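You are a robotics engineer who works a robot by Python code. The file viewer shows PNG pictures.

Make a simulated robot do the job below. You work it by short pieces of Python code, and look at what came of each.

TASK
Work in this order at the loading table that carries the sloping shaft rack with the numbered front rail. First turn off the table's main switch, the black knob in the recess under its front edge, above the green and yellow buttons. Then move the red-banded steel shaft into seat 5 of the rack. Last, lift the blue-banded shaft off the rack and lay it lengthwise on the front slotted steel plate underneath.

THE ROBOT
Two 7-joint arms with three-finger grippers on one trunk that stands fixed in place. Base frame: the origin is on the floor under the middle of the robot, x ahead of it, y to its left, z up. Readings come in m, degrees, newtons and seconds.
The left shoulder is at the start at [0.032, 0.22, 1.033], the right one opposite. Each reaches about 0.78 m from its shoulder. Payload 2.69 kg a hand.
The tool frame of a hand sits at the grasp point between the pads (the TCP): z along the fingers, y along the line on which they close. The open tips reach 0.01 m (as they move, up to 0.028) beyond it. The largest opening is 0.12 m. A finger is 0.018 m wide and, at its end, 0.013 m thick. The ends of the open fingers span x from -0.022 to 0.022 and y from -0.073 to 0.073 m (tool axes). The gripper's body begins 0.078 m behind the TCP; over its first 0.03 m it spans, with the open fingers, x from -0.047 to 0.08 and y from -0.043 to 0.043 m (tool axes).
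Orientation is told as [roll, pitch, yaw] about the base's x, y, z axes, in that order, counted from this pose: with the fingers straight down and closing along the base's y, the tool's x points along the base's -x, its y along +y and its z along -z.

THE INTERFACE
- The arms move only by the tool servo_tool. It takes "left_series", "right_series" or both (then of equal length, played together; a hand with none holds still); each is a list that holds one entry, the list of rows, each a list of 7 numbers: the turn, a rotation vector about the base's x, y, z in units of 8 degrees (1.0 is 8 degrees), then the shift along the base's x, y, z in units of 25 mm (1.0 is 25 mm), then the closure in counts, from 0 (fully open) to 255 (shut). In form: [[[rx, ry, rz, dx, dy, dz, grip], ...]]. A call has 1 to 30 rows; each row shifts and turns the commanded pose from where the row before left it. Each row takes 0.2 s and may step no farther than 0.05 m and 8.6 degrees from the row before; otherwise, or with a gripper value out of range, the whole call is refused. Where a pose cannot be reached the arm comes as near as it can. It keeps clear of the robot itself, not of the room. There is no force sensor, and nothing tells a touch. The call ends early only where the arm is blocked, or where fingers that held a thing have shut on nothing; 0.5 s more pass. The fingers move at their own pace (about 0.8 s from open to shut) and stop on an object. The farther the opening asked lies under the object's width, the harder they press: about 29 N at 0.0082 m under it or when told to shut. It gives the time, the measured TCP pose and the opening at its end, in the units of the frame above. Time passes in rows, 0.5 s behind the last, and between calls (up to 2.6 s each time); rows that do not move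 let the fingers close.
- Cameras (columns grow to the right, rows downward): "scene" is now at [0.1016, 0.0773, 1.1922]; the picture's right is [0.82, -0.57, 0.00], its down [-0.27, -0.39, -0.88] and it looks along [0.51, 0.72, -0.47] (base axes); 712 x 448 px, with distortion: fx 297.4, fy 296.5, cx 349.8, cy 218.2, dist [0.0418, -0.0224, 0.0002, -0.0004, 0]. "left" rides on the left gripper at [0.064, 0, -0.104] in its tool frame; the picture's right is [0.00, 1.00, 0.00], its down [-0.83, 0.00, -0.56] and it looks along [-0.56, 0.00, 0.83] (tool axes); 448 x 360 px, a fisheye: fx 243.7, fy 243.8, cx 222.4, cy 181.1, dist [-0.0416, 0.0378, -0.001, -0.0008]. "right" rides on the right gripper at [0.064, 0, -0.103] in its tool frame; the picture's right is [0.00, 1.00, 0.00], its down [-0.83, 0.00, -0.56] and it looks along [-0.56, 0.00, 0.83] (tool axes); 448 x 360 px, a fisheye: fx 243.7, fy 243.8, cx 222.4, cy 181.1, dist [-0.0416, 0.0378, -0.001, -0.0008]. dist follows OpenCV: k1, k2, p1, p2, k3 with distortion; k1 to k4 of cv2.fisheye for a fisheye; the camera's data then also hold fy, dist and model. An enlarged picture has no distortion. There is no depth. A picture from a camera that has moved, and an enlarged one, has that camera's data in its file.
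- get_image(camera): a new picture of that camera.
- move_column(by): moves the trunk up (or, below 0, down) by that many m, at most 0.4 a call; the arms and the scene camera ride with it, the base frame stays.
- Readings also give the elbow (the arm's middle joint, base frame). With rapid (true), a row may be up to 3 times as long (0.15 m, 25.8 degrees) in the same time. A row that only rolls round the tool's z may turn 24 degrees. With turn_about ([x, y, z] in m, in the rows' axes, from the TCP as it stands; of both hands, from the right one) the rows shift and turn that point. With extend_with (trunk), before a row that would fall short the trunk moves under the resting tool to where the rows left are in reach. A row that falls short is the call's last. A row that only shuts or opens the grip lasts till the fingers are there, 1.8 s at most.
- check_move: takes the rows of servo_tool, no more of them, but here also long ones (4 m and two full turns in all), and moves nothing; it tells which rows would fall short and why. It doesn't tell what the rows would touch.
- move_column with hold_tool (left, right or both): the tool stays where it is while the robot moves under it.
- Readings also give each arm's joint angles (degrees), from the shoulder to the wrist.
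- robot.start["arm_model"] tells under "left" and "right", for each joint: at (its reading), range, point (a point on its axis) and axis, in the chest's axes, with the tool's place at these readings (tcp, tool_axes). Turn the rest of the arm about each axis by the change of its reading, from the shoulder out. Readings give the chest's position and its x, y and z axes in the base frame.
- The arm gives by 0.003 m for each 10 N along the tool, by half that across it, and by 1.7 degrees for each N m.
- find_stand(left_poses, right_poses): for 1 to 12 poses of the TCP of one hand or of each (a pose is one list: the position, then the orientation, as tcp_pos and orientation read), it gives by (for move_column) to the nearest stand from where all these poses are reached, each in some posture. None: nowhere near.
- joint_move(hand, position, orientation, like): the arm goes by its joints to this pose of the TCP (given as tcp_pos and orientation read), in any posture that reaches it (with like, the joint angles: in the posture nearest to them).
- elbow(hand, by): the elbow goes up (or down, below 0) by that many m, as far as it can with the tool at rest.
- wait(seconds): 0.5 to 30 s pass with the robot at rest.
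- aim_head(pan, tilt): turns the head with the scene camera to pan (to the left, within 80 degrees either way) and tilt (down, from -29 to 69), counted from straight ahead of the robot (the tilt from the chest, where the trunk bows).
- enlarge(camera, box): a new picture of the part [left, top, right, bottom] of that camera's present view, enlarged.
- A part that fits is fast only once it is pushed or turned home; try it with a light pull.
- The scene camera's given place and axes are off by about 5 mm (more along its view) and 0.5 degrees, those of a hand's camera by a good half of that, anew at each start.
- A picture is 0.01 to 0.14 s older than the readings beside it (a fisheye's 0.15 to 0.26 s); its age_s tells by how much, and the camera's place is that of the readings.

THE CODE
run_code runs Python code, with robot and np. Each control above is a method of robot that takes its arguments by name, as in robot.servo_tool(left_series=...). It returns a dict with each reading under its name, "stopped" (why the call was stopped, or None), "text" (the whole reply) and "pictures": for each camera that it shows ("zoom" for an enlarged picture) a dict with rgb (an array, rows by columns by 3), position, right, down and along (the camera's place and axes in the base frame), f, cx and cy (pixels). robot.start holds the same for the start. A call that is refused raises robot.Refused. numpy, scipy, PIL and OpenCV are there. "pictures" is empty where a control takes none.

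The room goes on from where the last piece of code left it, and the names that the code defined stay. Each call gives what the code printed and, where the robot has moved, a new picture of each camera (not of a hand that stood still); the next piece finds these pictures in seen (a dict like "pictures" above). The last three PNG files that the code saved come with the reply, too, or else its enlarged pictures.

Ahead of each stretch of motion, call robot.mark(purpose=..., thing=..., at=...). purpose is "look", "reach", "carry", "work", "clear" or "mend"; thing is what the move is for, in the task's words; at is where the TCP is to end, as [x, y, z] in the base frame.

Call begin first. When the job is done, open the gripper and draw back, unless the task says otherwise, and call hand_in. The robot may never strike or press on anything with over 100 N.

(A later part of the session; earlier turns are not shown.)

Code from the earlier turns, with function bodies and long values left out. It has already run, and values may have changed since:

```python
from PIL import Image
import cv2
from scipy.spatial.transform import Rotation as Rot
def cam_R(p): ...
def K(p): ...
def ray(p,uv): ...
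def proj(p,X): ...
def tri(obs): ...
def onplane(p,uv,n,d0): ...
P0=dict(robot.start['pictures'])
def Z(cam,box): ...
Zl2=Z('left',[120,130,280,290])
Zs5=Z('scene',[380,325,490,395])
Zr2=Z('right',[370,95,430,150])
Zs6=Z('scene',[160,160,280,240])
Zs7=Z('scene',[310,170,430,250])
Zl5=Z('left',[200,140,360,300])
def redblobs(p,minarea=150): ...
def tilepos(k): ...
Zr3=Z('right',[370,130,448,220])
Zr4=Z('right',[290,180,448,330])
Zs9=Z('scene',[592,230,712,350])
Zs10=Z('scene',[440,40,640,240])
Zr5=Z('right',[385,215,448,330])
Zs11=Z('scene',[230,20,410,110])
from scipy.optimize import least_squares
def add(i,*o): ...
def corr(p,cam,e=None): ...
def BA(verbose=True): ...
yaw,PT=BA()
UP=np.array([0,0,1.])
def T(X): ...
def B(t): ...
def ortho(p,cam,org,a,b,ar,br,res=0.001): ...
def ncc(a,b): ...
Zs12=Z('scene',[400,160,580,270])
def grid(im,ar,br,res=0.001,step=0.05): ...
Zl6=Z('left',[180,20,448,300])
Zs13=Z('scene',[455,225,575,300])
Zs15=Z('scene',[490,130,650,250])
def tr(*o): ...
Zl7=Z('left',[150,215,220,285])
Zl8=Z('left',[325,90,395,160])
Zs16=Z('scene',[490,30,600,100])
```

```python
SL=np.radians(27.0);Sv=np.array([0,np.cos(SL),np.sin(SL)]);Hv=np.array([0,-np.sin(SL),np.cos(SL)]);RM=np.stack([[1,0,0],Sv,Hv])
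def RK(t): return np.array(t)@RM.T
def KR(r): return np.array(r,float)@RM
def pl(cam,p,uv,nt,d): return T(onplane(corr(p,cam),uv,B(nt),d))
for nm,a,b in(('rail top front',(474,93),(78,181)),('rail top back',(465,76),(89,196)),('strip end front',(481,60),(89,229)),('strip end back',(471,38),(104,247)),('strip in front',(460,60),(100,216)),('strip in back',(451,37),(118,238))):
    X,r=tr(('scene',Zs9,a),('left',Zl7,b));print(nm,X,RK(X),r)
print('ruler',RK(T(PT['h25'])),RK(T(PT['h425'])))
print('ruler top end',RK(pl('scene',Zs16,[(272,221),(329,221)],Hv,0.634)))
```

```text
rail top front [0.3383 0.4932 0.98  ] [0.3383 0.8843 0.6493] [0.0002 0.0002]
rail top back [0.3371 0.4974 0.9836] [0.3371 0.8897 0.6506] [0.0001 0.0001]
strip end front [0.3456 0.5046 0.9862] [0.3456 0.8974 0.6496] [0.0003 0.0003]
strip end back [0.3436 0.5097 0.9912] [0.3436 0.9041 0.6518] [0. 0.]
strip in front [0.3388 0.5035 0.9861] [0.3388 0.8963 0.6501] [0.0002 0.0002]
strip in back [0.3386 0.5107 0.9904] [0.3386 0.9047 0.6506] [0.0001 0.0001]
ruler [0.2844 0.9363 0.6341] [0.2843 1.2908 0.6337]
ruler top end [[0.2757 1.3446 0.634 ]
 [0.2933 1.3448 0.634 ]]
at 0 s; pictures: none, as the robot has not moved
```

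```python
# front strip: back edge (s=0.9045) valleys and peaks
print('valley back edge',RK(pl('scene',Zs7,[(158,269),(322,283),(493,298),(670,313)],Sv,0.9045)))
print('valley front edge',RK(pl('scene',Zs7,[(153,291),(320,305),(493,320),(672,335)],Sv,0.8965)))
print('peak back',RK(pl('scene',Zs7,[(72,236),(235,249),(403,263),(580,277)],Sv,0.9045)))
print('valley 3,4,5 back',RK(pl('scene',Zs6,[(383,274),(528,286),(680,299)],Sv,0.9045)))
print('labels',RK(pl('scene',Zs6,[(198,319),(346,332),(497,345),(652,359)],Sv,0.8835)),RK(pl('scene',Zs7,[(143,332),(312,347),(488,362)],Sv,0.8835)))
print('flange corner for h',[ (h,pl('left',Zl7,(213,213),Hv,h),RK(pl('left',Zl7,(213,213),Hv,h))) for h in (0.615,0.62,0.625)])
for s_ in (1.345,1.355,1.365,1.375):
    print(s_,RK(pl('scene',Zs11,[(131,192),(267,192),(338,192),(410,192),(482,192),(556,193),(447,172)],Sv,s_))[:,[0,2]].T, RK(pl('scene',Zs16,[(143,171),(281,171),(421,172),(548,133),(530,221),(518,191),(497,287)],Sv,s_))[:,[0,2]].T)
Zs17=Z('scene',[345,20,435,130]);Zs18=Z('scene',[225,25,315,125]);Zl9=Z('left',[400,195,448,290])
```

```text
valley back edge [[-0.0694  0.9045  0.6403]
 [-0.0259  0.9045  0.6401]
 [ 0.0182  0.9045  0.6397]
 [ 0.0624  0.9045  0.6396]]
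valley front edge [[-0.0691  0.8965  0.6417]
 [-0.0253  0.8965  0.6417]
 [ 0.0186  0.8965  0.6416]
 [ 0.0627  0.8965  0.6417]]
peak back [[-0.0908  0.9045  0.6521]
 [-0.0479  0.9045  0.6521]
 [-0.0049  0.9045  0.6519]
 [ 0.039   0.9045  0.652 ]]
valley 3,4,5 back [[-0.2422  0.9045  0.6407]
 [-0.1992  0.9045  0.6407]
 [-0.1554  0.9045  0.6405]]
labels [[-0.2877  0.8835  0.6421]
 [-0.2436  0.8835  0.6422]
 [-0.1998  0.8835  0.6424]
 [-0.1563  0.8835  0.6423]] [[-0.0692  0.8835  0.642 ]
 [-0.0257  0.8835  0.642 ]
 [ 0.0182  0.8835  0.6423]]
flange corner for h [(0.615, array([0.3365, 0.5401, 0.9654]), array([0.3365, 0.9195, 0.615 ])), (0.62, array([0.3321, 0.5373, 0.9696]), array([0.3321, 0.919 , 0.62  ])), (0.625, array([0.3277, 0.5345, 0.9738]), array([0.3277, 0.9184, 0.625 ]))]
1.345 [[-0.3232 -0.2377 -0.1943 -0.1511 -0.1086 -0.0658 -0.1281]
 [ 0.6508  0.6509  0.6509  0.651   0.651   0.6505  0.6622]] [[0.2301 0.2723 0.3143 0.3458 0.3539 0.3457 0.3544]
 [0.6501 0.6502 0.6499 0.6621 0.6342 0.6439 0.6119]]
1.355 [[-0.3282 -0.2415 -0.1974 -0.1535 -0.1105 -0.0671 -0.1302]
 [ 0.6458  0.6459  0.6459  0.6459  0.646   0.6455  0.6574]] [[0.2332 0.276  0.3186 0.3506 0.3588 0.3505 0.3594]
 [0.6451 0.6452 0.6449 0.6572 0.6289 0.6388 0.6063]]
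1.365 [[-0.3332 -0.2452 -0.2005 -0.156  -0.1123 -0.0683 -0.1324]
 [ 0.6407  0.6408  0.6409  0.6409  0.641   0.6404  0.6525]] [[0.2363 0.2797 0.323  0.3553 0.3637 0.3553 0.3643]
 [0.6401 0.6401 0.6398 0.6524 0.6237 0.6337 0.6007]]
1.375 [[-0.3382 -0.2489 -0.2036 -0.1585 -0.1142 -0.0695 -0.1345]
 [ 0.6357  0.6358  0.6358  0.6359  0.6359  0.6354  0.6477]] [[0.2394 0.2834 0.3273 0.3601 0.3686 0.3601 0.3692]
 [0.635  0.6351 0.6348 0.6475 0.6184 0.6285 0.5951]]
at 0 s; pictures: 069_zoom.png, 070_zoom.png, 071_zoom.png
```

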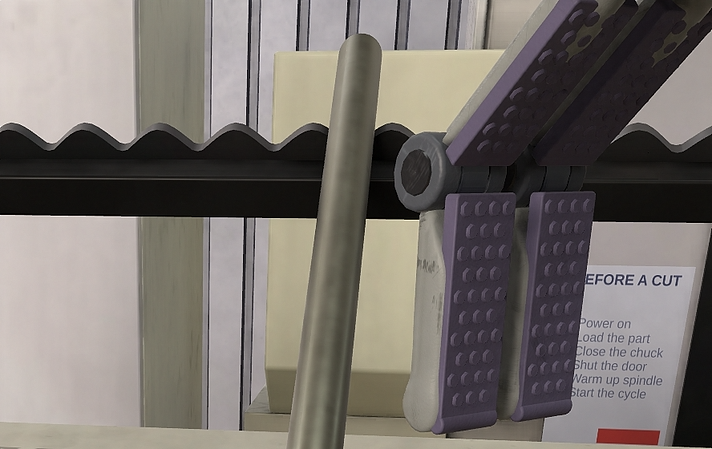

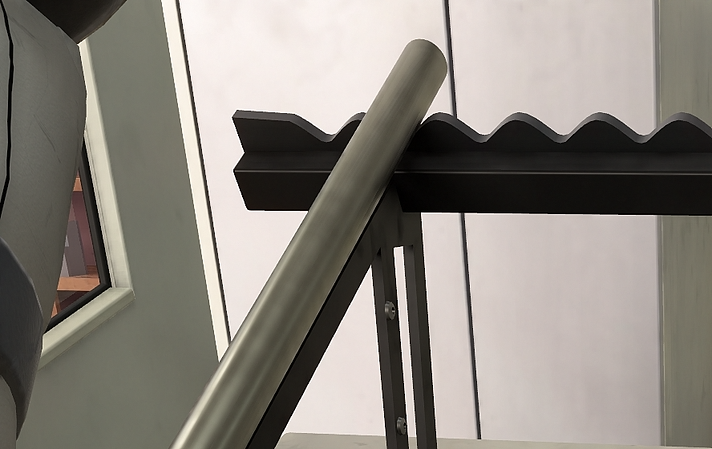

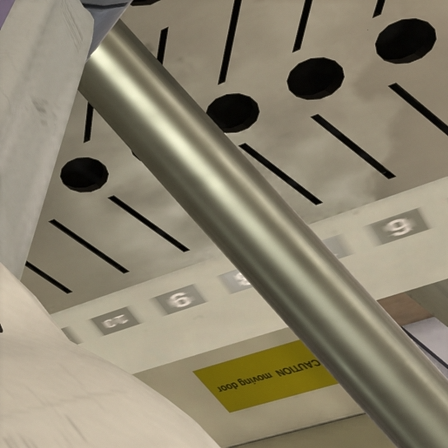

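```python
def raydist(cam,p,uv,A,Bp):
    q=corr(p,cam);d=ray(q,uv);a=B(KR(A));b=B(KR(Bp));ax=(b-a)/np.linalg.norm(b-a)
    n=np.cross(d,ax);n/=np.linalg.norm(n);return abs((a-q['position'])@n)
eb=[('scene',Zs6,x) for x in[(143,246),(175,190),(218,117),(250,62),(288,0),(243,275),(275,212),(306,157),(336,98),(390,0)]]+[('scene',Zs18,x) for x in [(170,449),(290,242),(405,48),(245,449),(446,72)]]
er=[('scene',Zs7,x) for x in[(308,270),(312,235),(323,155),(331,92),(342,0),(403,250),(412,165),(418,100),(426,0)]]+[('scene',Zs17,x) for x in[(288,449),(317,220),(340,48),(344,449),(366,220),(381,52)]]+[('left',Zl8,x) for x in[(173,159),(221,212),(98,218),(285,280),(338,343)]]+[('left',Zl9,x) for x in[(122,20),(448,388),(80,78),(396,448)]]
print('blue end',RK(pl('scene',Zs6,(184,272),Sv,0.890)),RK(pl('scene',Zs6,(184,272),[1,0,0],-0.2865)))
sb=least_squares(lambda x:[raydist(*e,[-0.2865,0.9,x[0]],[-0.2885,1.365,x[1]])-x[2] for e in eb],[0.655,0.655,0.012],x_scale=.001)
print('blue',sb.x,np.round(sb.fun*1000,1))
sr=least_squares(lambda x:[raydist(*e,[x[3],0.91,x[0]],[x[4],1.365,x[1]])-x[2] for e in er],[0.63,0.655,0.012,-0.02,-0.025],x_scale=.001)
print('red',sr.x,np.round(sr.fun*1000,1))
r=sb.x[2]
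print('blue top end',RK(pl('scene',Zs18,(418,39),Hv,sb.x[1]+r)))
print('red top end',RK(pl('scene',Zs17,(361,33),Hv,sr.x[1]+0.002+sr.x[2])))
print('red band',RK(pl('scene',Zs7,[(366,143),(374,79),(360,189),(358,217)],Hv,sr.x[0]+0.002+sr.x[2])))
print('blue band',RK(pl('scene',Zs6,[(245,114),(277,57),(218,153),(208,179)],Hv,sb.x[0]+r)))
```

```text
blue end [-0.288   0.89    0.6549] [-0.2865  0.8889  0.6565]
blue [0.6557 0.6557 0.0122] [-0.   0.2  0.2  0.3 -0.   0.3 -0.2  0.1 -0.3 -0.1 -0.6  0.1 -0.2  0.6
 -0.5]
red [ 0.6291  0.6453  0.0121 -0.0191 -0.0268] [ 0.1  0.3  0.2  0.4  0.8  0.3  0.5  0.4 -0.1 -0.3  0.5  0.6  0.8  0.7
 -0.2 -0.5 -0.5 -0.8 -0.1 -0.7  0.3 -1.1 -2.5  0.8]
blue top end [-0.2893  1.4221  0.6679]
red top end [-0.0288  1.4649  0.6594]
red band [[-0.0194  0.9497  0.6433]
 [-0.0197  0.973   0.6433]
 [-0.0192  0.9337  0.6433]
 [-0.0187  0.9243  0.6433]]
blue band [[-0.2848  0.9358  0.6679]
 [-0.2851  0.9578  0.6679]
 [-0.286   0.9213  0.6679]
 [-0.2845  0.9121  0.6679]]
at 0 s; pictures: none, as the robot has not moved
```

```python
PS=np.radians(9.9);Pv=np.array([0,np.cos(PS),np.sin(PS)]);Pn=np.array([0,-np.sin(PS),np.cos(PS)])
def zpl(n): return 0.9274+np.tan(PS)*(n-0.7423)
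ar=(-0.42,0.42);br=(0.48,1.0)
Zs19=Z('scene',[150,110,680,330])
for nm,p,c in(('a',Zs19,'scene'),('b',Zl6,'left'),('c',Zr4,'right')):
    Image.fromarray(grid(ortho(p,c,[0,0,zpl(0)],[1,0,0],[0,1,np.tan(PS)],ar,br,0.0007),ar,br,0.0007)).point(lambda v:255*(v/255)**0.6).save(f'o_{nm}.png')
```

```text
at 0 s; pictures: o_a.png, o_b.png, o_c.png
```

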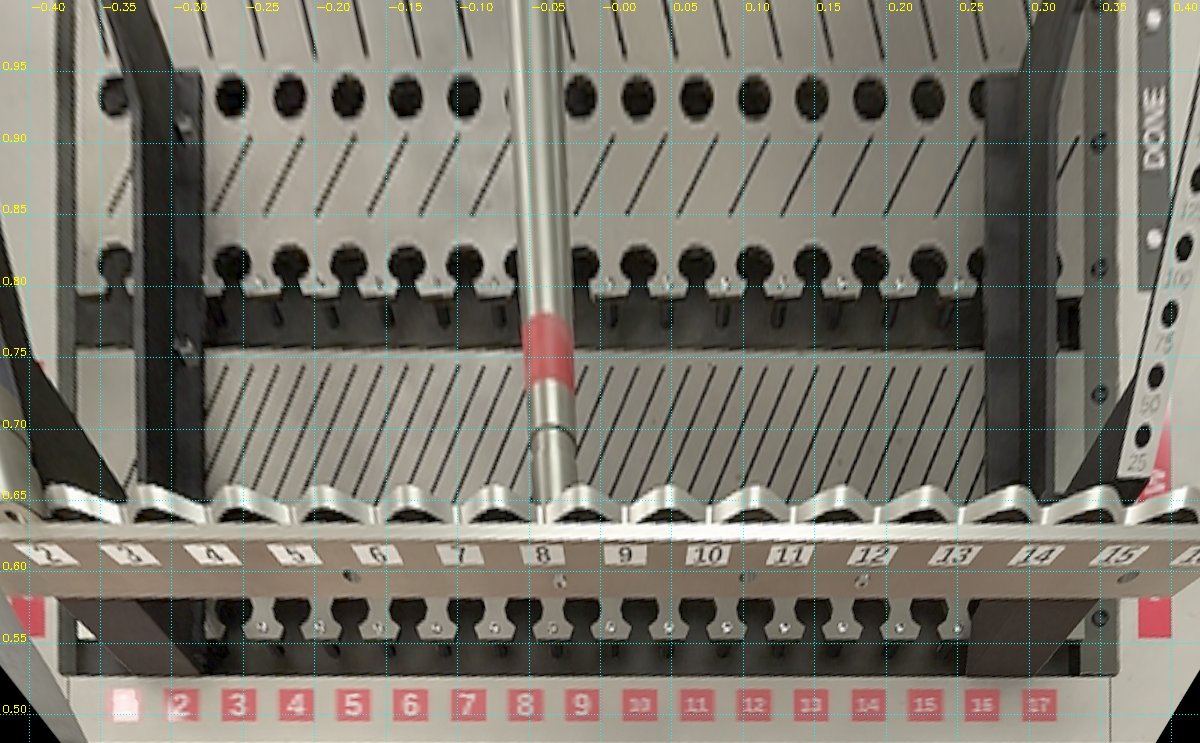

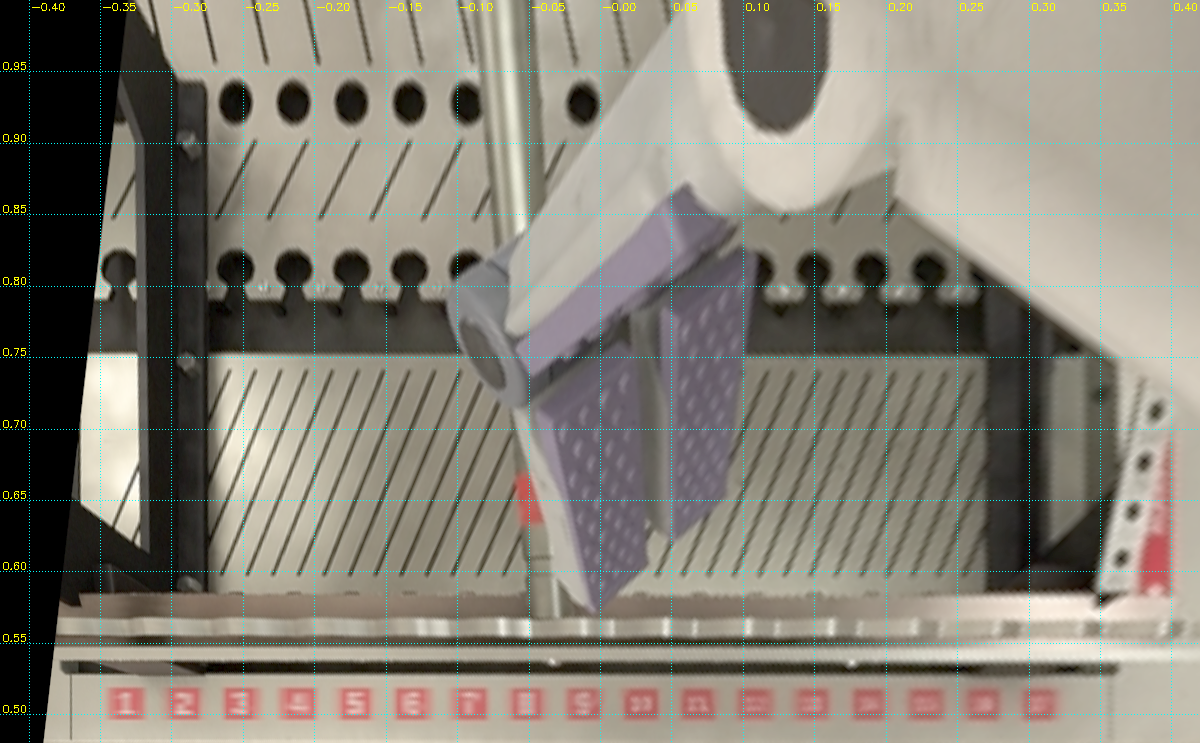

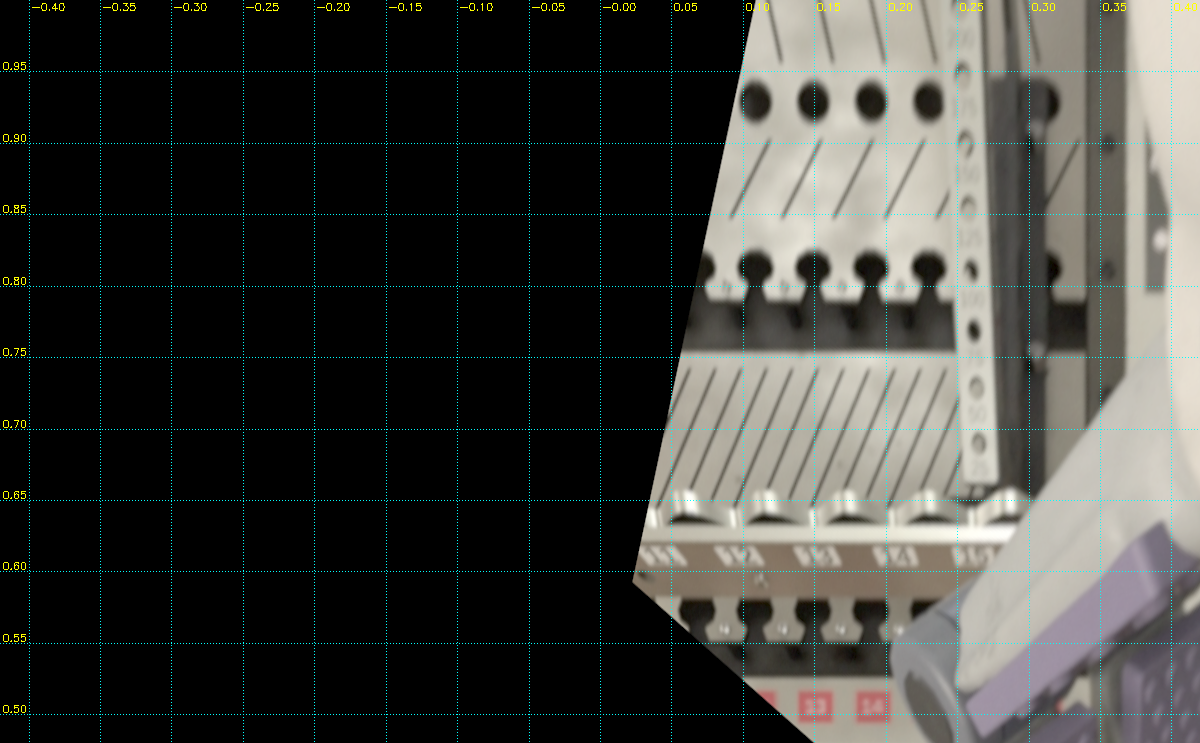

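```python
print('mark',*tr(('scene',Zs5,(403,269)),('right',Zr2,(212,238))))
print('mark ends',*tr(('scene',Zs5,(373,265)),('right',Zr2,(225,230))),*tr(('scene',Zs5,(432,272)),('right',Zr2,(198,246))))
print('plate BR',*tr(('scene',Zs5,(571,269)),('right',Zr2,(111,314))))
print('plate BL',*tr(('scene',Zs5,(87,199)),('right',Zr2,(334,166))))
print('front face',pl('scene',Zs5,[(250,222),(441,250),(436,287),(250,259)],[0,1,0],0.4792))
print('bar root',pl('scene',Zs5,[(251,168),(431,195)],[0,0,1],0.7475))
print('fascia low edge scene',pl('scene',Zs5,[(0,110),(355,160),(712,210)],[0,1,0],0.4825))
print('fascia low edge right',pl('right',Zr2,[(30,408),(240,268),(448,141)],[0,1,0],0.4825))
print('L corner',*tr(('scene',Zs5,(197,40)),('right',Zr2,(470,205))),*tr(('scene',Zs5,(293,54)),('right',Zr2,(401,231))))
Zs20=Z('scene',[400,335,480,385])
Image.fromarray(Zs20['rgb']).point(lambda v:min(255,255*(v/160)**0.55)).save('k1.png')
Image.fromarray(Zr2['rgb']).point(lambda v:min(255,255*(v/160)**0.55)).resize((896,896)).save('k2.png')
```

```text
mark [0.1141 0.4795 0.7394] [0.0001 0.0001]
mark ends [0.1068 0.4801 0.7388] [0.0003 0.0003] [0.1213 0.4798 0.7389] [0.0003 0.0003]
plate BR [0.1651 0.5091 0.7125] [0.001 0.001]
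plate BL [0.0345 0.5091 0.7108] [0.0004 0.0004]
front face [[0.0746 0.4792 0.7489]
 [0.122  0.4792 0.749 ]
 [0.1229 0.4792 0.7347]
 [0.0762 0.4792 0.7347]]
bar root [[0.0756 0.4968 0.7475]
 [0.1216 0.4965 0.7475]]
fascia low edge scene [[0.0091 0.4825 0.773 ]
 [0.0979 0.4825 0.7733]
 [0.1826 0.4825 0.7736]]
fascia low edge right [[0.2459 0.4825 0.7754]
 [0.1227 0.4825 0.77  ]
 [0.0257 0.4825 0.7728]]
L corner [0.0555 0.4796 0.8161] [0.0035 0.0035] [0.0784 0.4802 0.8107] [0.0006 0.0006]
at 0 s; pictures: k1.png, k2.png
```

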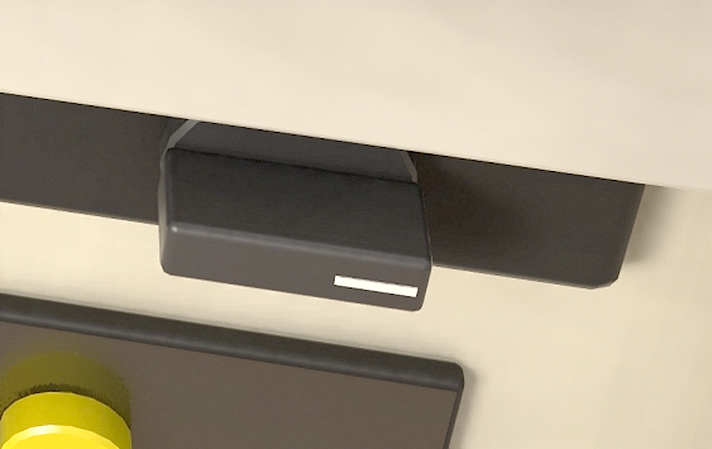

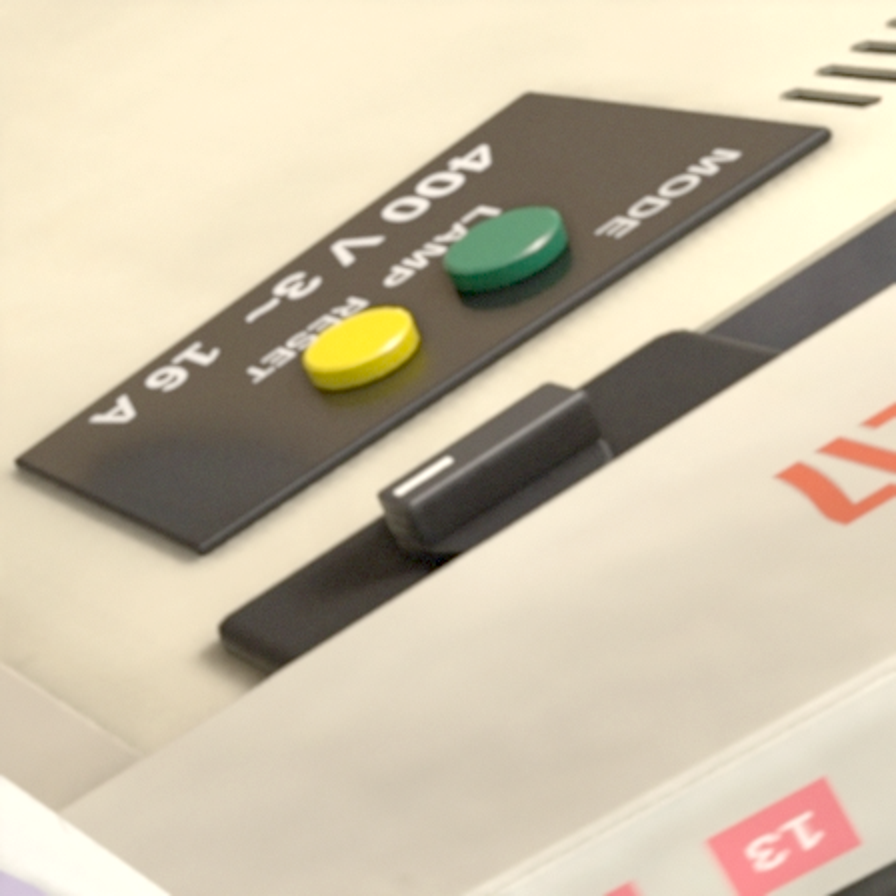

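```python
from scipy.spatial.transform import Slerp
R0=np.diag([-1.,1,-1])
def ori2R(o): return Rot.from_euler('xyz',o,degrees=True).as_matrix()@R0
def R2ori(R): return Rot.from_matrix(R@R0.T).as_euler('xyz',degrees=True)
def RT(x=None,y=None,z=None):
    # tool axes given in table frame -> base rotation
    f=lambda v:np.array(v,float)/np.linalg.norm(v)
    if x is None: y,z=f(y),f(z);x=np.cross(y,z)
    elif y is None: x,z=f(x),f(z);y=np.cross(z,x)
    return np.stack([B(x),B(y),B(z)],1)
def rotb(axis_t,deg): return Rot.from_rotvec(B(axis_t)/np.linalg.norm(axis_t)*np.radians(deg)).as_matrix()
CMD={h:[np.array(robot.start[h+'_tcp_pos'],float),ori2R(robot.start[h+'_orientation']),0] for h in('left','right')}
LAST=robot.start
def torows(hand,poses):
    p,R,g=CMD[hand];rows=[]
    for q,Q,gg in poses:
        rv=np.degrees(Rot.from_matrix(Q@R.T).as_rotvec())/8;d=(q-p)/0.025
        rows.append([*map(float,rv),*map(float,d),float(gg)]);p,R=q,Q
    return rows
def ease(n,a=0.25):
    t=np.arange(1,n+1)/n;v=1/(1-a)
    return np.where(t<a,v*t*t/(2*a),np.where(t>1-a,1-v*(1-t)**2/(2*a),v*(t-a/2)))
def line(a,b,step=0.03,astep=6,n=None):
    d=np.linalg.norm(b[0]-a[0]);rv=Rot.from_matrix(b[1]@a[1].T).as_rotvec()
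    n=n or max(1,int(np.ceil(max(d/step,np.degrees(np.linalg.norm(rv))/astep))))
    return [(a[0]+(b[0]-a[0])*t,Rot.from_rotvec(rv*t).as_matrix()@a[1],round(a[2]+(b[2]-a[2])*min(1,1.3*t))) for t in ease(n)]
def show(r,hand):
    print('stopped:',r['stopped'],'t',r['time']);p=np.array(r[hand+'_tcp_pos']);R=ori2R(r[hand+'_orientation'])
    print('tcp table',T(p),'cmd',T(CMD[hand][0]),'rot err (table axes)',T(np.degrees(Rot.from_matrix(R@CMD[hand][1].T).as_rotvec())),'width',r[hand+'_width'])
    print('joints',r[hand+'_joint angles'],'elbow',T(r[hand+'_elbow']),'chest',r['chest position'])
def go(hand,poses,**kw):
    global LAST
    rows=torows(hand,poses);r=robot.servo_tool(**{hand+'_series':[rows]},**kw)
    CMD[hand]=list(poses[-1]);LAST=r;show(r,hand)
    extra=[l for l in r['text'].split('\n') if not l.split(':')[0] in r]
    if extra: print(extra)
    return r
def chk(hand,poses):
    r=robot.check_move(**{hand+'_series':[torows(hand,poses)]});print(r['text']);return r
Rk=RT(x=[1,0,0],z=[0,1,0]);KN=np.array([0.099,0.4795,0.7405])
pre=(B([0.099,0.40,0.7405]),Rk,195)
print(np.degrees(Rot.from_matrix(Rk@CMD['right'][1].T).magnitude()),R2ori(Rk))
path=line(CMD['right'],pre,n=26)
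ins=(B([0.099,0.466,0.7405]),Rk,195)
r=chk('right',path+[ins,(ins[0],rotb([0,1,0],-45)@Rk,255),(ins[0],rotb([0,1,0],-95)@Rk,255)])
print({k:v for k,v in r.items() if k!='text'})
```

```text
148.739627616967 [-90.      0.    135.164]
right hand would fall short: row 19, 20, 21, 22, 23, 24, 25, 26, 27, 28, 29 (row 19: the arm would meet the robot's body; short by 0.018 m and 4.0 degrees; another posture of the arm reaches the last pose; with extend_with the robot looks for a place from which the rows are in reach)
{'stopped': None, 'right hand would fall short': "row 19, 20, 21, 22, 23, 24, 25, 26, 27, 28, 29 (row 19: the arm would meet the robot's body; short by 0.018 m and 4.0 degrees; another posture of the arm reaches the last pose; with extend_with the robot looks for a place from which the rows are in reach)", 'pictures': {}}
at 0 s; pictures: scene
```

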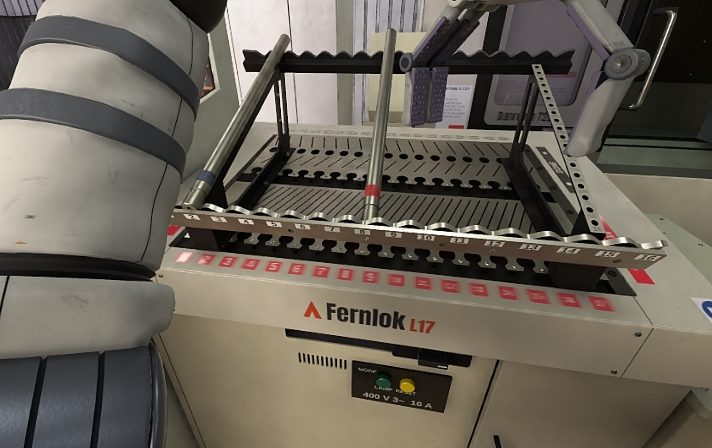

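```python
AM=robot.start['arm_model']
def fk(hand,q,chest=None):
    m=AM[hand];cp,ca=chest if chest else (np.array(LAST['chest position']),np.array(LAST['chest axes']))
    R=np.eye(3);t=np.zeros(3);pts=[]
    for i in range(7):
        p=np.array(m['point'][i]);a=np.array(m['axis'][i]);a=a/np.linalg.norm(a)
        pts.append(R@p+t)
        Ri=Rot.from_rotvec(a*np.radians(q[i]-m['at'][i])).as_matrix()
        t=t+R@(p-Ri@p);R=R@Ri
    tcp=R@np.array(m['tcp'])+t;Rt=R@np.array(m['tool_axes']).T
    C=ca.T
    return cp+C@tcp,C@Rt,np.array(pts)@C.T+cp
for h in('left','right'):
    p,R,pts=fk(h,robot.start[h+'_joint angles']);print(p,R2ori(R),pts[[1,3,5]])
def iks(hand,p,R,n=30,chest=None,seed=0):
    rg=np.array(AM[hand]['range']);rng=np.random.default_rng(seed);out=[]
    for _ in range(n):
        q0=rng.uniform(rg[:,0],rg[:,1])
        def f(q):
            a,b,_=fk(hand,q,chest);return np.r_[(a-p)*10,Rot.from_matrix(b@R.T).as_rotvec()]
        s=least_squares(f,q0,bounds=rg.T,max_nfev=60)
        if s.cost<1e-6: out.append(s.x)
    return out
def pose(p,R): return [*map(float,p),*map(float,R2ori(R))]
for nm,Rr in(('camR',Rk),('camL',rotb([0,1,0],180)@Rk)):
    ps=[pose(pre[0],Rr),pose(ins[0],Rr),pose(ins[0],rotb([0,1,0],-90)@Rr)]
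    print(nm,'right',robot.find_stand(right_poses=ps)['text'],'| left',robot.find_stand(left_poses=ps)['text'])
for q in sorted(iks('right',ins[0],Rk),key=lambda q:q[0]): print(np.round(q),fk('right',q)[2][[3,5]].ravel())
```

```text
[0.3405 0.2212 1.1419] [ 0.0283 -0.024   0.1099] [[0.0324 0.2205 1.0319]
 [0.1583 0.3805 1.242 ]
 [0.3405 0.2211 1.3623]]
[ 0.345  -0.2198  1.136 ] [ 0.0015 -0.0177 -0.0198] [[ 0.0324 -0.2199  1.0319]
 [ 0.159  -0.3793  1.2421]
 [ 0.3449 -0.2198  1.3565]]
code21:27: UserWarning: Gimbal lock detected. Setting third angle to zero since it is not possible to uniquely determine all angles.
  ps=[pose(pre[0],Rr),pose(ins[0],Rr),pose(ins[0],rotb([0,1,0],-90)@Rr)]
camR right by: -0.1 | left by: 0.0
camL right by: -0.1 | left by: 0.0
[ 19. -22. 137.  73.  15.  -1.  60.] [ 0.0601 -0.0922  0.7701  0.2434  0.1043  0.7405]
[  20.  -22.  137.   73. -124.    1. -160.] [ 0.0619 -0.0939  0.7695  0.2433  0.1044  0.7405]
[ 20. -21. 136.  73.  72.  -2.   4.] [ 0.0644 -0.0963  0.7686  0.2434  0.1043  0.7404]
[ 39. -10. 109.  73. 105. -25.   2.] [ 0.1431 -0.1448  0.7717  0.2433  0.1043  0.7404]
[  48.   -8.   97.   73.  -68.   34. -172.] [ 0.179  -0.154   0.7874  0.2433  0.1044  0.7405]
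[  62.   -8.   79.   73.  -57.   47. -161.] [ 0.2266 -0.1523  0.8237  0.2433  0.1044  0.7405]
[  67.   -9.   73.   73.  -52.   52. -157.] [ 0.2412 -0.1468  0.8404  0.2433  0.1044  0.7405]
[  71.  -11.   67.   73.  -49.   56. -153.] [ 0.2517 -0.1402  0.8553  0.2433  0.1044  0.7405]
[  89.  -23.   42.   73.  -28.   70. -133.] [ 0.2722 -0.0892  0.9269  0.2433  0.1044  0.7405]
at 0 s; pictures: scene
```

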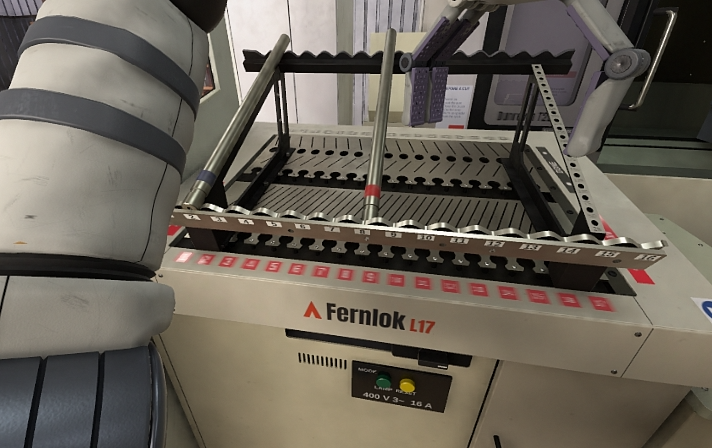

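```python
import warnings;warnings.filterwarnings('ignore')
for n_ in (0.40,0.42,0.44,0.466):
    print(n_,[robot.find_stand(right_poses=[pose(B([0.099,n_,0.7405]),rotb([0,1,0],a)@Rk)])['text'] for a in (90,45,0,-45,-89)])
print('left:')
path=line(CMD['left'],pre,n=26)
r=chk('left',path+[ins,(ins[0],rotb([0,1,0],-45)@Rk,255),(ins[0],rotb([0,1,0],-95)@Rk,255)])
for q in sorted(iks('left',ins[0],Rk),key=lambda q:q[0]): print(np.round(q),fk('left',q)[2][[3,5]].ravel())
print('right:')
for n_,u_ in ((0.42,0.099),(0.44,0.099),(0.42,0.13)):
    path=line(CMD['right'],(B([u_,n_,0.7405]),Rk,195),n=26)
    r=chk('right',path+[ins,(ins[0],rotb([0,1,0],-45)@Rk,255),(ins[0],rotb([0,1,0],-95)@Rk,255)])
```

```text
0.4 ['by: 0.0', 'by: 0.0', 'by: 0.0', 'by: 0.0', 'by: 0.0']
0.42 ['by: 0.0', 'by: 0.0', 'by: 0.0', 'by: 0.0', 'by: 0.0']
0.44 ['by: -0.1', 'by: -0.1', 'by: -0.1', 'by: -0.1', 'by: -0.1']
0.466 ['by: -0.1', 'by: -0.1', 'by: -0.1', 'by: -0.1', 'by: -0.1']
left:
left hand would fall short: row 11, 12, 13, 14, 15, 16, 17, 18, 19, 20, 21, 22, 23, 24, 25, 26, 27, 28, 29 (row 11: joint 4 at its end (1 is at the shoulder); short by 0.018 m and 6.0 degrees; another posture of the arm reaches the last pose; with extend_with the robot looks for a place from which the rows are in reach)
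[ 36.  30. 112. 107. -61. 111.   4.] [0.1239 0.3431 0.7825 0.2433 0.1043 0.7405]
[ 37.  30. 111. 107. -60. 112.   4.] [0.1274 0.3444 0.7845 0.2433 0.1043 0.7405]
[ 37.  30. 111. 107. -60. 113.   5.] [0.1285 0.3449 0.7852 0.2433 0.1043 0.7405]
[ 38.  31. 109. 107. -59. 113.   5.] [0.1321 0.3461 0.7873 0.2433 0.1043 0.7405]
[ 40.  31. 108. 107. -58. 115.   6.] [0.1372 0.3478 0.7903 0.2433 0.1043 0.7405]
[ 40.  31. 108. 107. -58. 115.   6.] [0.1375 0.3479 0.7905 0.2433 0.1043 0.7405]
[ 40.  31. 107. 107. -57. 115.   6.] [0.1381 0.3481 0.7908 0.2433 0.1043 0.7405]
[ 40.  31. 107. 107. -57. 115.   6.] [0.1381 0.3481 0.7909 0.2433 0.1043 0.7405]
[ 40.  31. 107. 107. -57. 115.   6.] [0.1384 0.3482 0.791  0.2433 0.1043 0.7405]
[ 40.  31. 107. 107. -57. 115.   6.] [0.1386 0.3483 0.7911 0.2433 0.1043 0.7405]
[ 105.   -9.   16.  107. -122. -115.  -83.] [0.3176 0.1685 0.9924 0.2434 0.1043 0.7405]
[ 105.   -9.   16.  107. -122. -115.  -83.] [0.3176 0.1685 0.9924 0.2434 0.1043 0.7405]
[ 106.  -10.   15.  107. -121. -113.  -82.] [0.3168 0.1633 0.9939 0.2434 0.1042 0.7405]
[108. -22.   6. 107.  69. 102. 104.] [0.302  0.1103 1.0043 0.2433 0.1043 0.7405]
[108. -22.   5. 107.  70. 101. 104.] [0.3008 0.1073 1.0046 0.2433 0.1043 0.7405]
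[ 108.  -23.    5.  107. -110. -101.  -76.] [0.3    0.1054 1.0048 0.2434 0.1043 0.7405]
right:
right hand would fall short: row 19, 20, 21, 22, 23, 24, 25, 26, 27, 28, 29 (row 19: the arm would meet the robot's body; short by 0.019 m and 5.0 degrees; another posture of the arm reaches the last pose; with extend_with the robot looks for a place from which the rows are in reach)
right hand would fall short: row 19, 20, 21, 22, 23, 24, 25, 26, 27, 28, 29 (row 19: the arm would meet the robot's body; short by 0.018 m and 4.0 degrees; another posture of the arm reaches the last pose; with extend_with the robot looks for a place from which the rows are in reach)
right hand would fall short: row 19, 20, 21, 22, 23, 24, 25, 26, 27, 28, 29 (row 19: the arm would meet the robot's body; short by 0.019 m and 5.0 degrees; another posture of the arm reaches the last pose; with extend_with the robot looks for a place from which the rows are in reach)
at 0 s; pictures: scene
```

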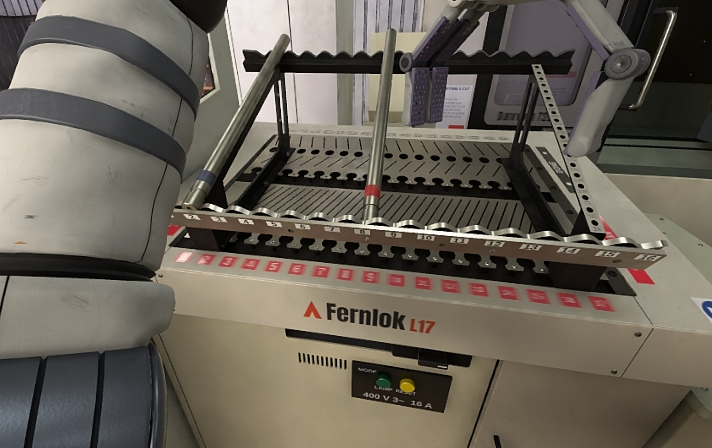

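```python
for tilt in (5,8,12,16):
    Rt_=rotb([0,0,1],-tilt)@Rk
    tip=B([0.099,0.492,0.7405])
    ps=[]
    for a in (0,-45,-92):
        R_=rotb([0,1,0],a)@Rt_;ps.append(pose(tip-0.028*R_[:,2],R_))
    print(tilt,[robot.find_stand(right_poses=[x])['text'] for x in ps])
Rg=RT(x=-Sv,z=-Hv)
print('red',robot.find_stand(left_poses=[pose(B(KR([-0.023,1.17,0.65])),Rg),pose(B(KR([-0.156,1.16,0.71])),Rg)])['text'])
print('blue',robot.find_stand(left_poses=[pose(B(KR([-0.2875,1.156,0.672])),Rg)])['text'],robot.find_stand(left_poses=[pose(B(KR([-0.2875,1.156,0.73])),Rg)])['text'])
for lean in (0,10,20,30):
    zt=[0,-np.sin(np.radians(lean)),-np.cos(np.radians(lean))]
    print('lay',lean,[robot.find_stand(left_poses=[pose(B([-0.003,0.575,0.928]),RT(x=[sx,0,0],z=zt))])['text'] for sx in(1,-1)])
```

```text
5 ['by: -0.1', 'by: -0.1', 'by: -0.1']
8 ['by: -0.1', 'by: -0.1', 'by: -0.1']
12 ['by: -0.1', 'by: -0.1', 'by: -0.1']
16 ['by: -0.1', 'by: -0.1', 'by: -0.2']
red by: None
blue by: None by: None
lay 0 ['by: 0.0', 'by: 0.0']
lay 10 ['by: 0.0', 'by: 0.0']
lay 20 ['by: 0.0', 'by: 0.0']
lay 30 ['by: 0.0', 'by: 0.0']
at 0 s; pictures: scene
```

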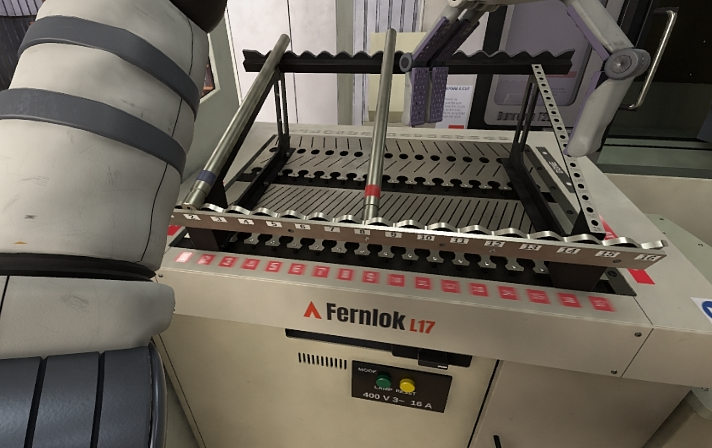

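```python
robot.mark(purpose='reach',thing='main switch knob',at=[float(x) for x in B([0.099,0.466,0.7405])])
r=robot.move_column(by=-0.12);LAST=r;print(r['text'])
```

```text
time: 2.1
left_tcp_pos: [0.377, 0.2196, 0.9635]
left_orientation: [0.8, 10.5, 0.8]
left_width: 0.1202
left_joint angles: [169.9, 39.9, 74.5, 86.4, -46.5, -115.6, 51.2]
left_elbow: [0.2309, 0.3857, 1.0793]
right_tcp_pos: [0.3773, -0.221, 0.9625]
right_orientation: [-0.2, 9.4, -0.1]
right_width: 0.1201
right_joint angles: [169.4, 40.6, 75.8, 87.1, -47.4, -115.3, 50.9]
right_elbow: [0.2325, -0.3888, 1.0769]
trunk travel left (down, up): [-0.277, 0.161]
chest position: [0.0457, -0.0006, 0.9169]
chest axes: [[0.8466, 0.0003, -0.5322], [0.0, 1.0, 0.0006], [0.5322, -0.0005, 0.8466]]
head pan, tilt: [55.1, 28.0]
the left hand was carried 0.037 m aside
the right hand was carried 0.034 m aside
at 2 s; pictures: scene, right, left
```

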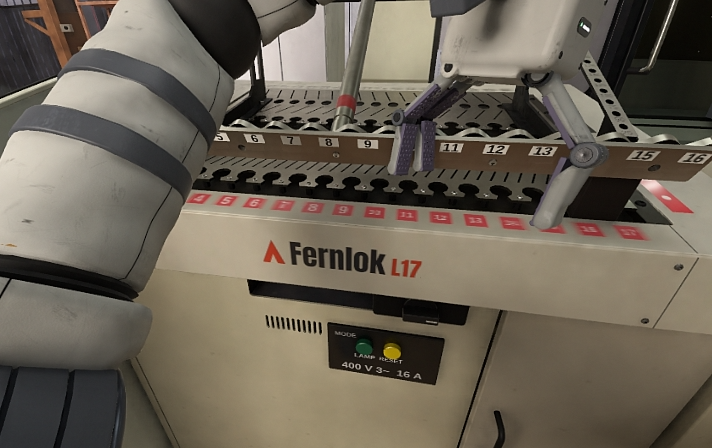

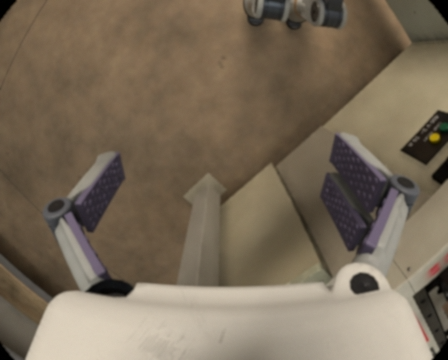

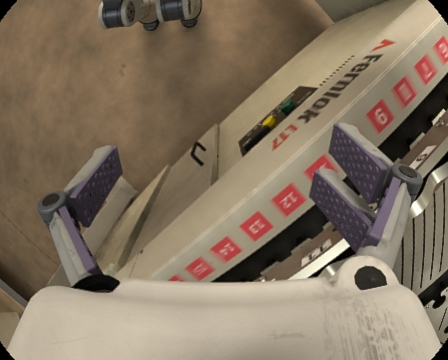

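```python
P1=dict(seen)
for h in('left','right'): CMD[h]=[np.array(r[h+'_tcp_pos'],float),ori2R(r[h+'_orientation']),0]
p,R,_=CMD['left']
for pt in([-0.022,0.073,0.01],[-0.022,0.076,-0.015],[-0.022,0.082,-0.04],[-0.047,0.043,-0.078]): print(pt,T(p+R@pt))
Zb1=Z('scene',[370,90,470,190]);Zb2=Z('left',[290,150,420,280]);Zb3=Z('scene',[365,275,485,345])
```

```text
[-0.022, 0.073, 0.01] [0.0742 0.487  0.9507]
[-0.022, 0.076, -0.015] [0.0755 0.4921 0.9753]
[-0.022, 0.082, -0.04] [0.0747 0.4993 0.9999]
[-0.047, 0.043, -0.078] [0.1249 0.4941 1.0322]
at 2 s; pictures: 132_zoom.png, 133_zoom.png, 134_zoom.png
```

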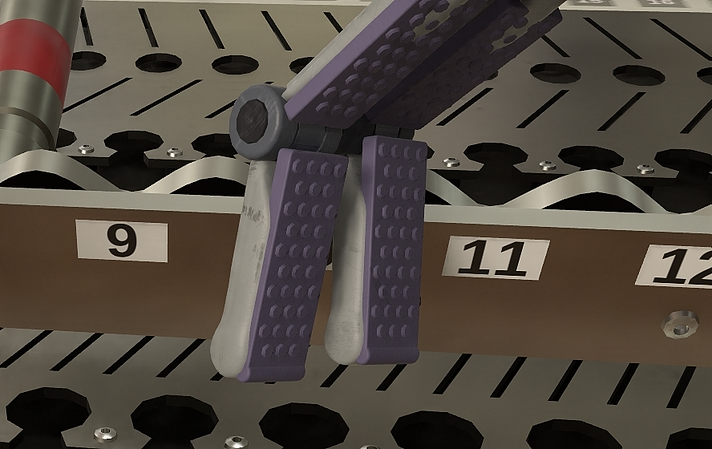

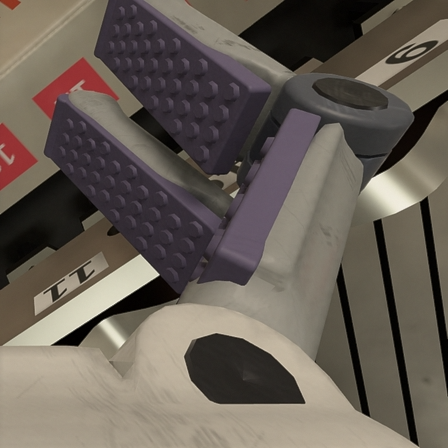

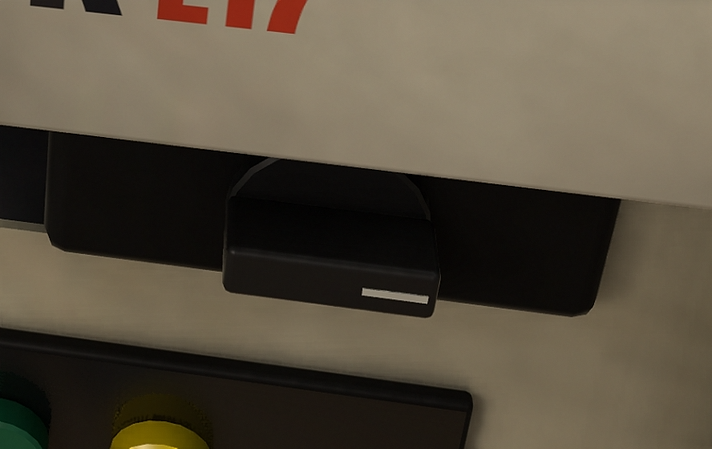

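```python
def autotiles(cam,pic,half=36,ks=range(5,18),tol=0.006):
    out=[]
    for k in ks:
        X=PT[f't{k}'];q=corr(pic,cam)
        if (X-q['position'])@q['along']<0.05: continue
        uv=proj(q,X);H,W=pic['rgb'].shape[:2]
        if not(10<uv[0]<W-10 and 10<uv[1]<H-10): continue
        z=Z(cam,[int(x) for x in [max(0,uv[0]-half),max(0,uv[1]-half),min(W,uv[0]+half),min(H,uv[1]+half)]]);zc=corr(z,cam);e=proj(zc,X)
        bl=redblobs(z)
        if not bl: continue
        c=min(bl,key=lambda c:np.hypot(c[0]-e[0],c[1]-e[1]))
        quad=proj(zc,[X+B([a*0.0125,b*0.0135,0]) for a,b in((-1,-1),(1,-1),(1,1),(-1,1))]);M=cv2.moments(quad.astype(np.float32))
        cc=np.array(c[:2])+e-np.array([M['m10'],M['m01']])/M['m00']
        d=T(onplane(zc,cc,UP,X[2])-X);ok=np.linalg.norm(d)<tol and 0.88<c[2]/M['m00']<1.15
        print(cam,k,d[:2],round(c[2]/M['m00'],2),ok)
        if ok: out.append((f't{k}',(cam,z,cc)))
    return out
o1=autotiles('scene',P1['scene']);o2=autotiles('left',P1['left'])
print('mark',pl('scene',Zb3,[(395,296),(224,251),(438,272),(434,317),(225,291)],[0,1,0],0.4795))
print(*tr(('scene',Zb3,(395,296)),('scene',Zs5,(403,269)),('right',Zr2,(212,238))))
Rl=RT(x=[0,-np.cos(np.radians(40)),-np.sin(np.radians(40))],z=[0,np.sin(np.radians(40)),-np.cos(np.radians(40))])
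lw=(B([0.02,0.43,1.04]),Rl,130)
pre=(B([0.099,0.41,0.7405]),Rk,195)
pathR=line(CMD['right'],pre,n=26)
r=chk('right',pathR+[ins,(ins[0],rotb([0,1,0],-45)@Rk,255),(ins[0],rotb([0,1,0],-95)@Rk,255)])
pathL=line(CMD['left'],lw,n=26)
r=chk('left',pathL)
Zb4=Z('right',[390,100,448,200])
```

```text
scene 5 [-0.001   0.0016] 1.16 False
scene 6 [-0.0007  0.0015] 1.17 False
scene 7 [-0.0003  0.0015] 1.16 False
scene 8 [-0.0002  0.0014] 1.18 False
scene 9 [-0.0001  0.0014] 1.15 True
scene 10 [0.0001 0.0012] 1.18 False
scene 11 [0.0003 0.0013] 1.16 False
scene 12 [0.0004 0.001 ] 1.17 False
scene 13 [0.0004 0.001 ] 1.15 False
scene 14 [0.0006 0.001 ] 1.16 False
scene 15 [ 0.0023 -0.0064] 0.55 False
scene 16 [0.0006 0.0009] 1.16 False
scene 17 [0.0008 0.0009] 1.16 False
left 7 [ 0.0025 -0.0005] 0.94 True
left 8 [ 0.0023 -0.0006] 0.96 True
left 9 [ 0.0021 -0.0006] 0.94 True
left 11 [ 0.0009 -0.0029] 0.75 False
left 12 [ 0.0022 -0.0005] 0.96 True
left 13 [ 0.0024 -0.0004] 0.95 True
left 14 [ 0.0027 -0.0005] 0.95 True
left 15 [ 0.0028 -0.0006] 0.98 True
left 16 [-0.0049 -0.008 ] 0.2 False
left 17 [-0.0452 -0.0081] 0.22 False
mark [[0.1143 0.4795 0.7394]
 [0.0751 0.4795 0.7464]
 [0.1226 0.4795 0.7484]
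 [0.1236 0.4795 0.7344]
 [0.0764 0.4795 0.734 ]]
[0.1142 0.4794 0.7395] [0.0001 0.0001 0.0001]
right hand would fall short: row 15, 16, 17, 18, 19, 20, 21, 22, 23, 24, 25, 26, 27, 28, 29 (row 15: the arm would meet the robot's body; short by 0.011 m and 3.0 degrees; another posture of the arm reaches the last pose; with extend_with the robot looks for a place from which the rows are in reach)
left hand would fall short: row 5, 7, 9, 10, 11, 12, 13, 14, 15, 16, 17, 18, 19, 20, 21, 22, 24 (row 5: joint 1, 6 at its end (1 is at the shoulder); short by 0.006 m and 2.0 degrees; another posture of the arm reaches the last pose; with extend_with the robot looks for a place from which the rows are in reach)
at 2 s; pictures: scene, 157_zoom.png, 158_zoom.png, 161_zoom.png
```

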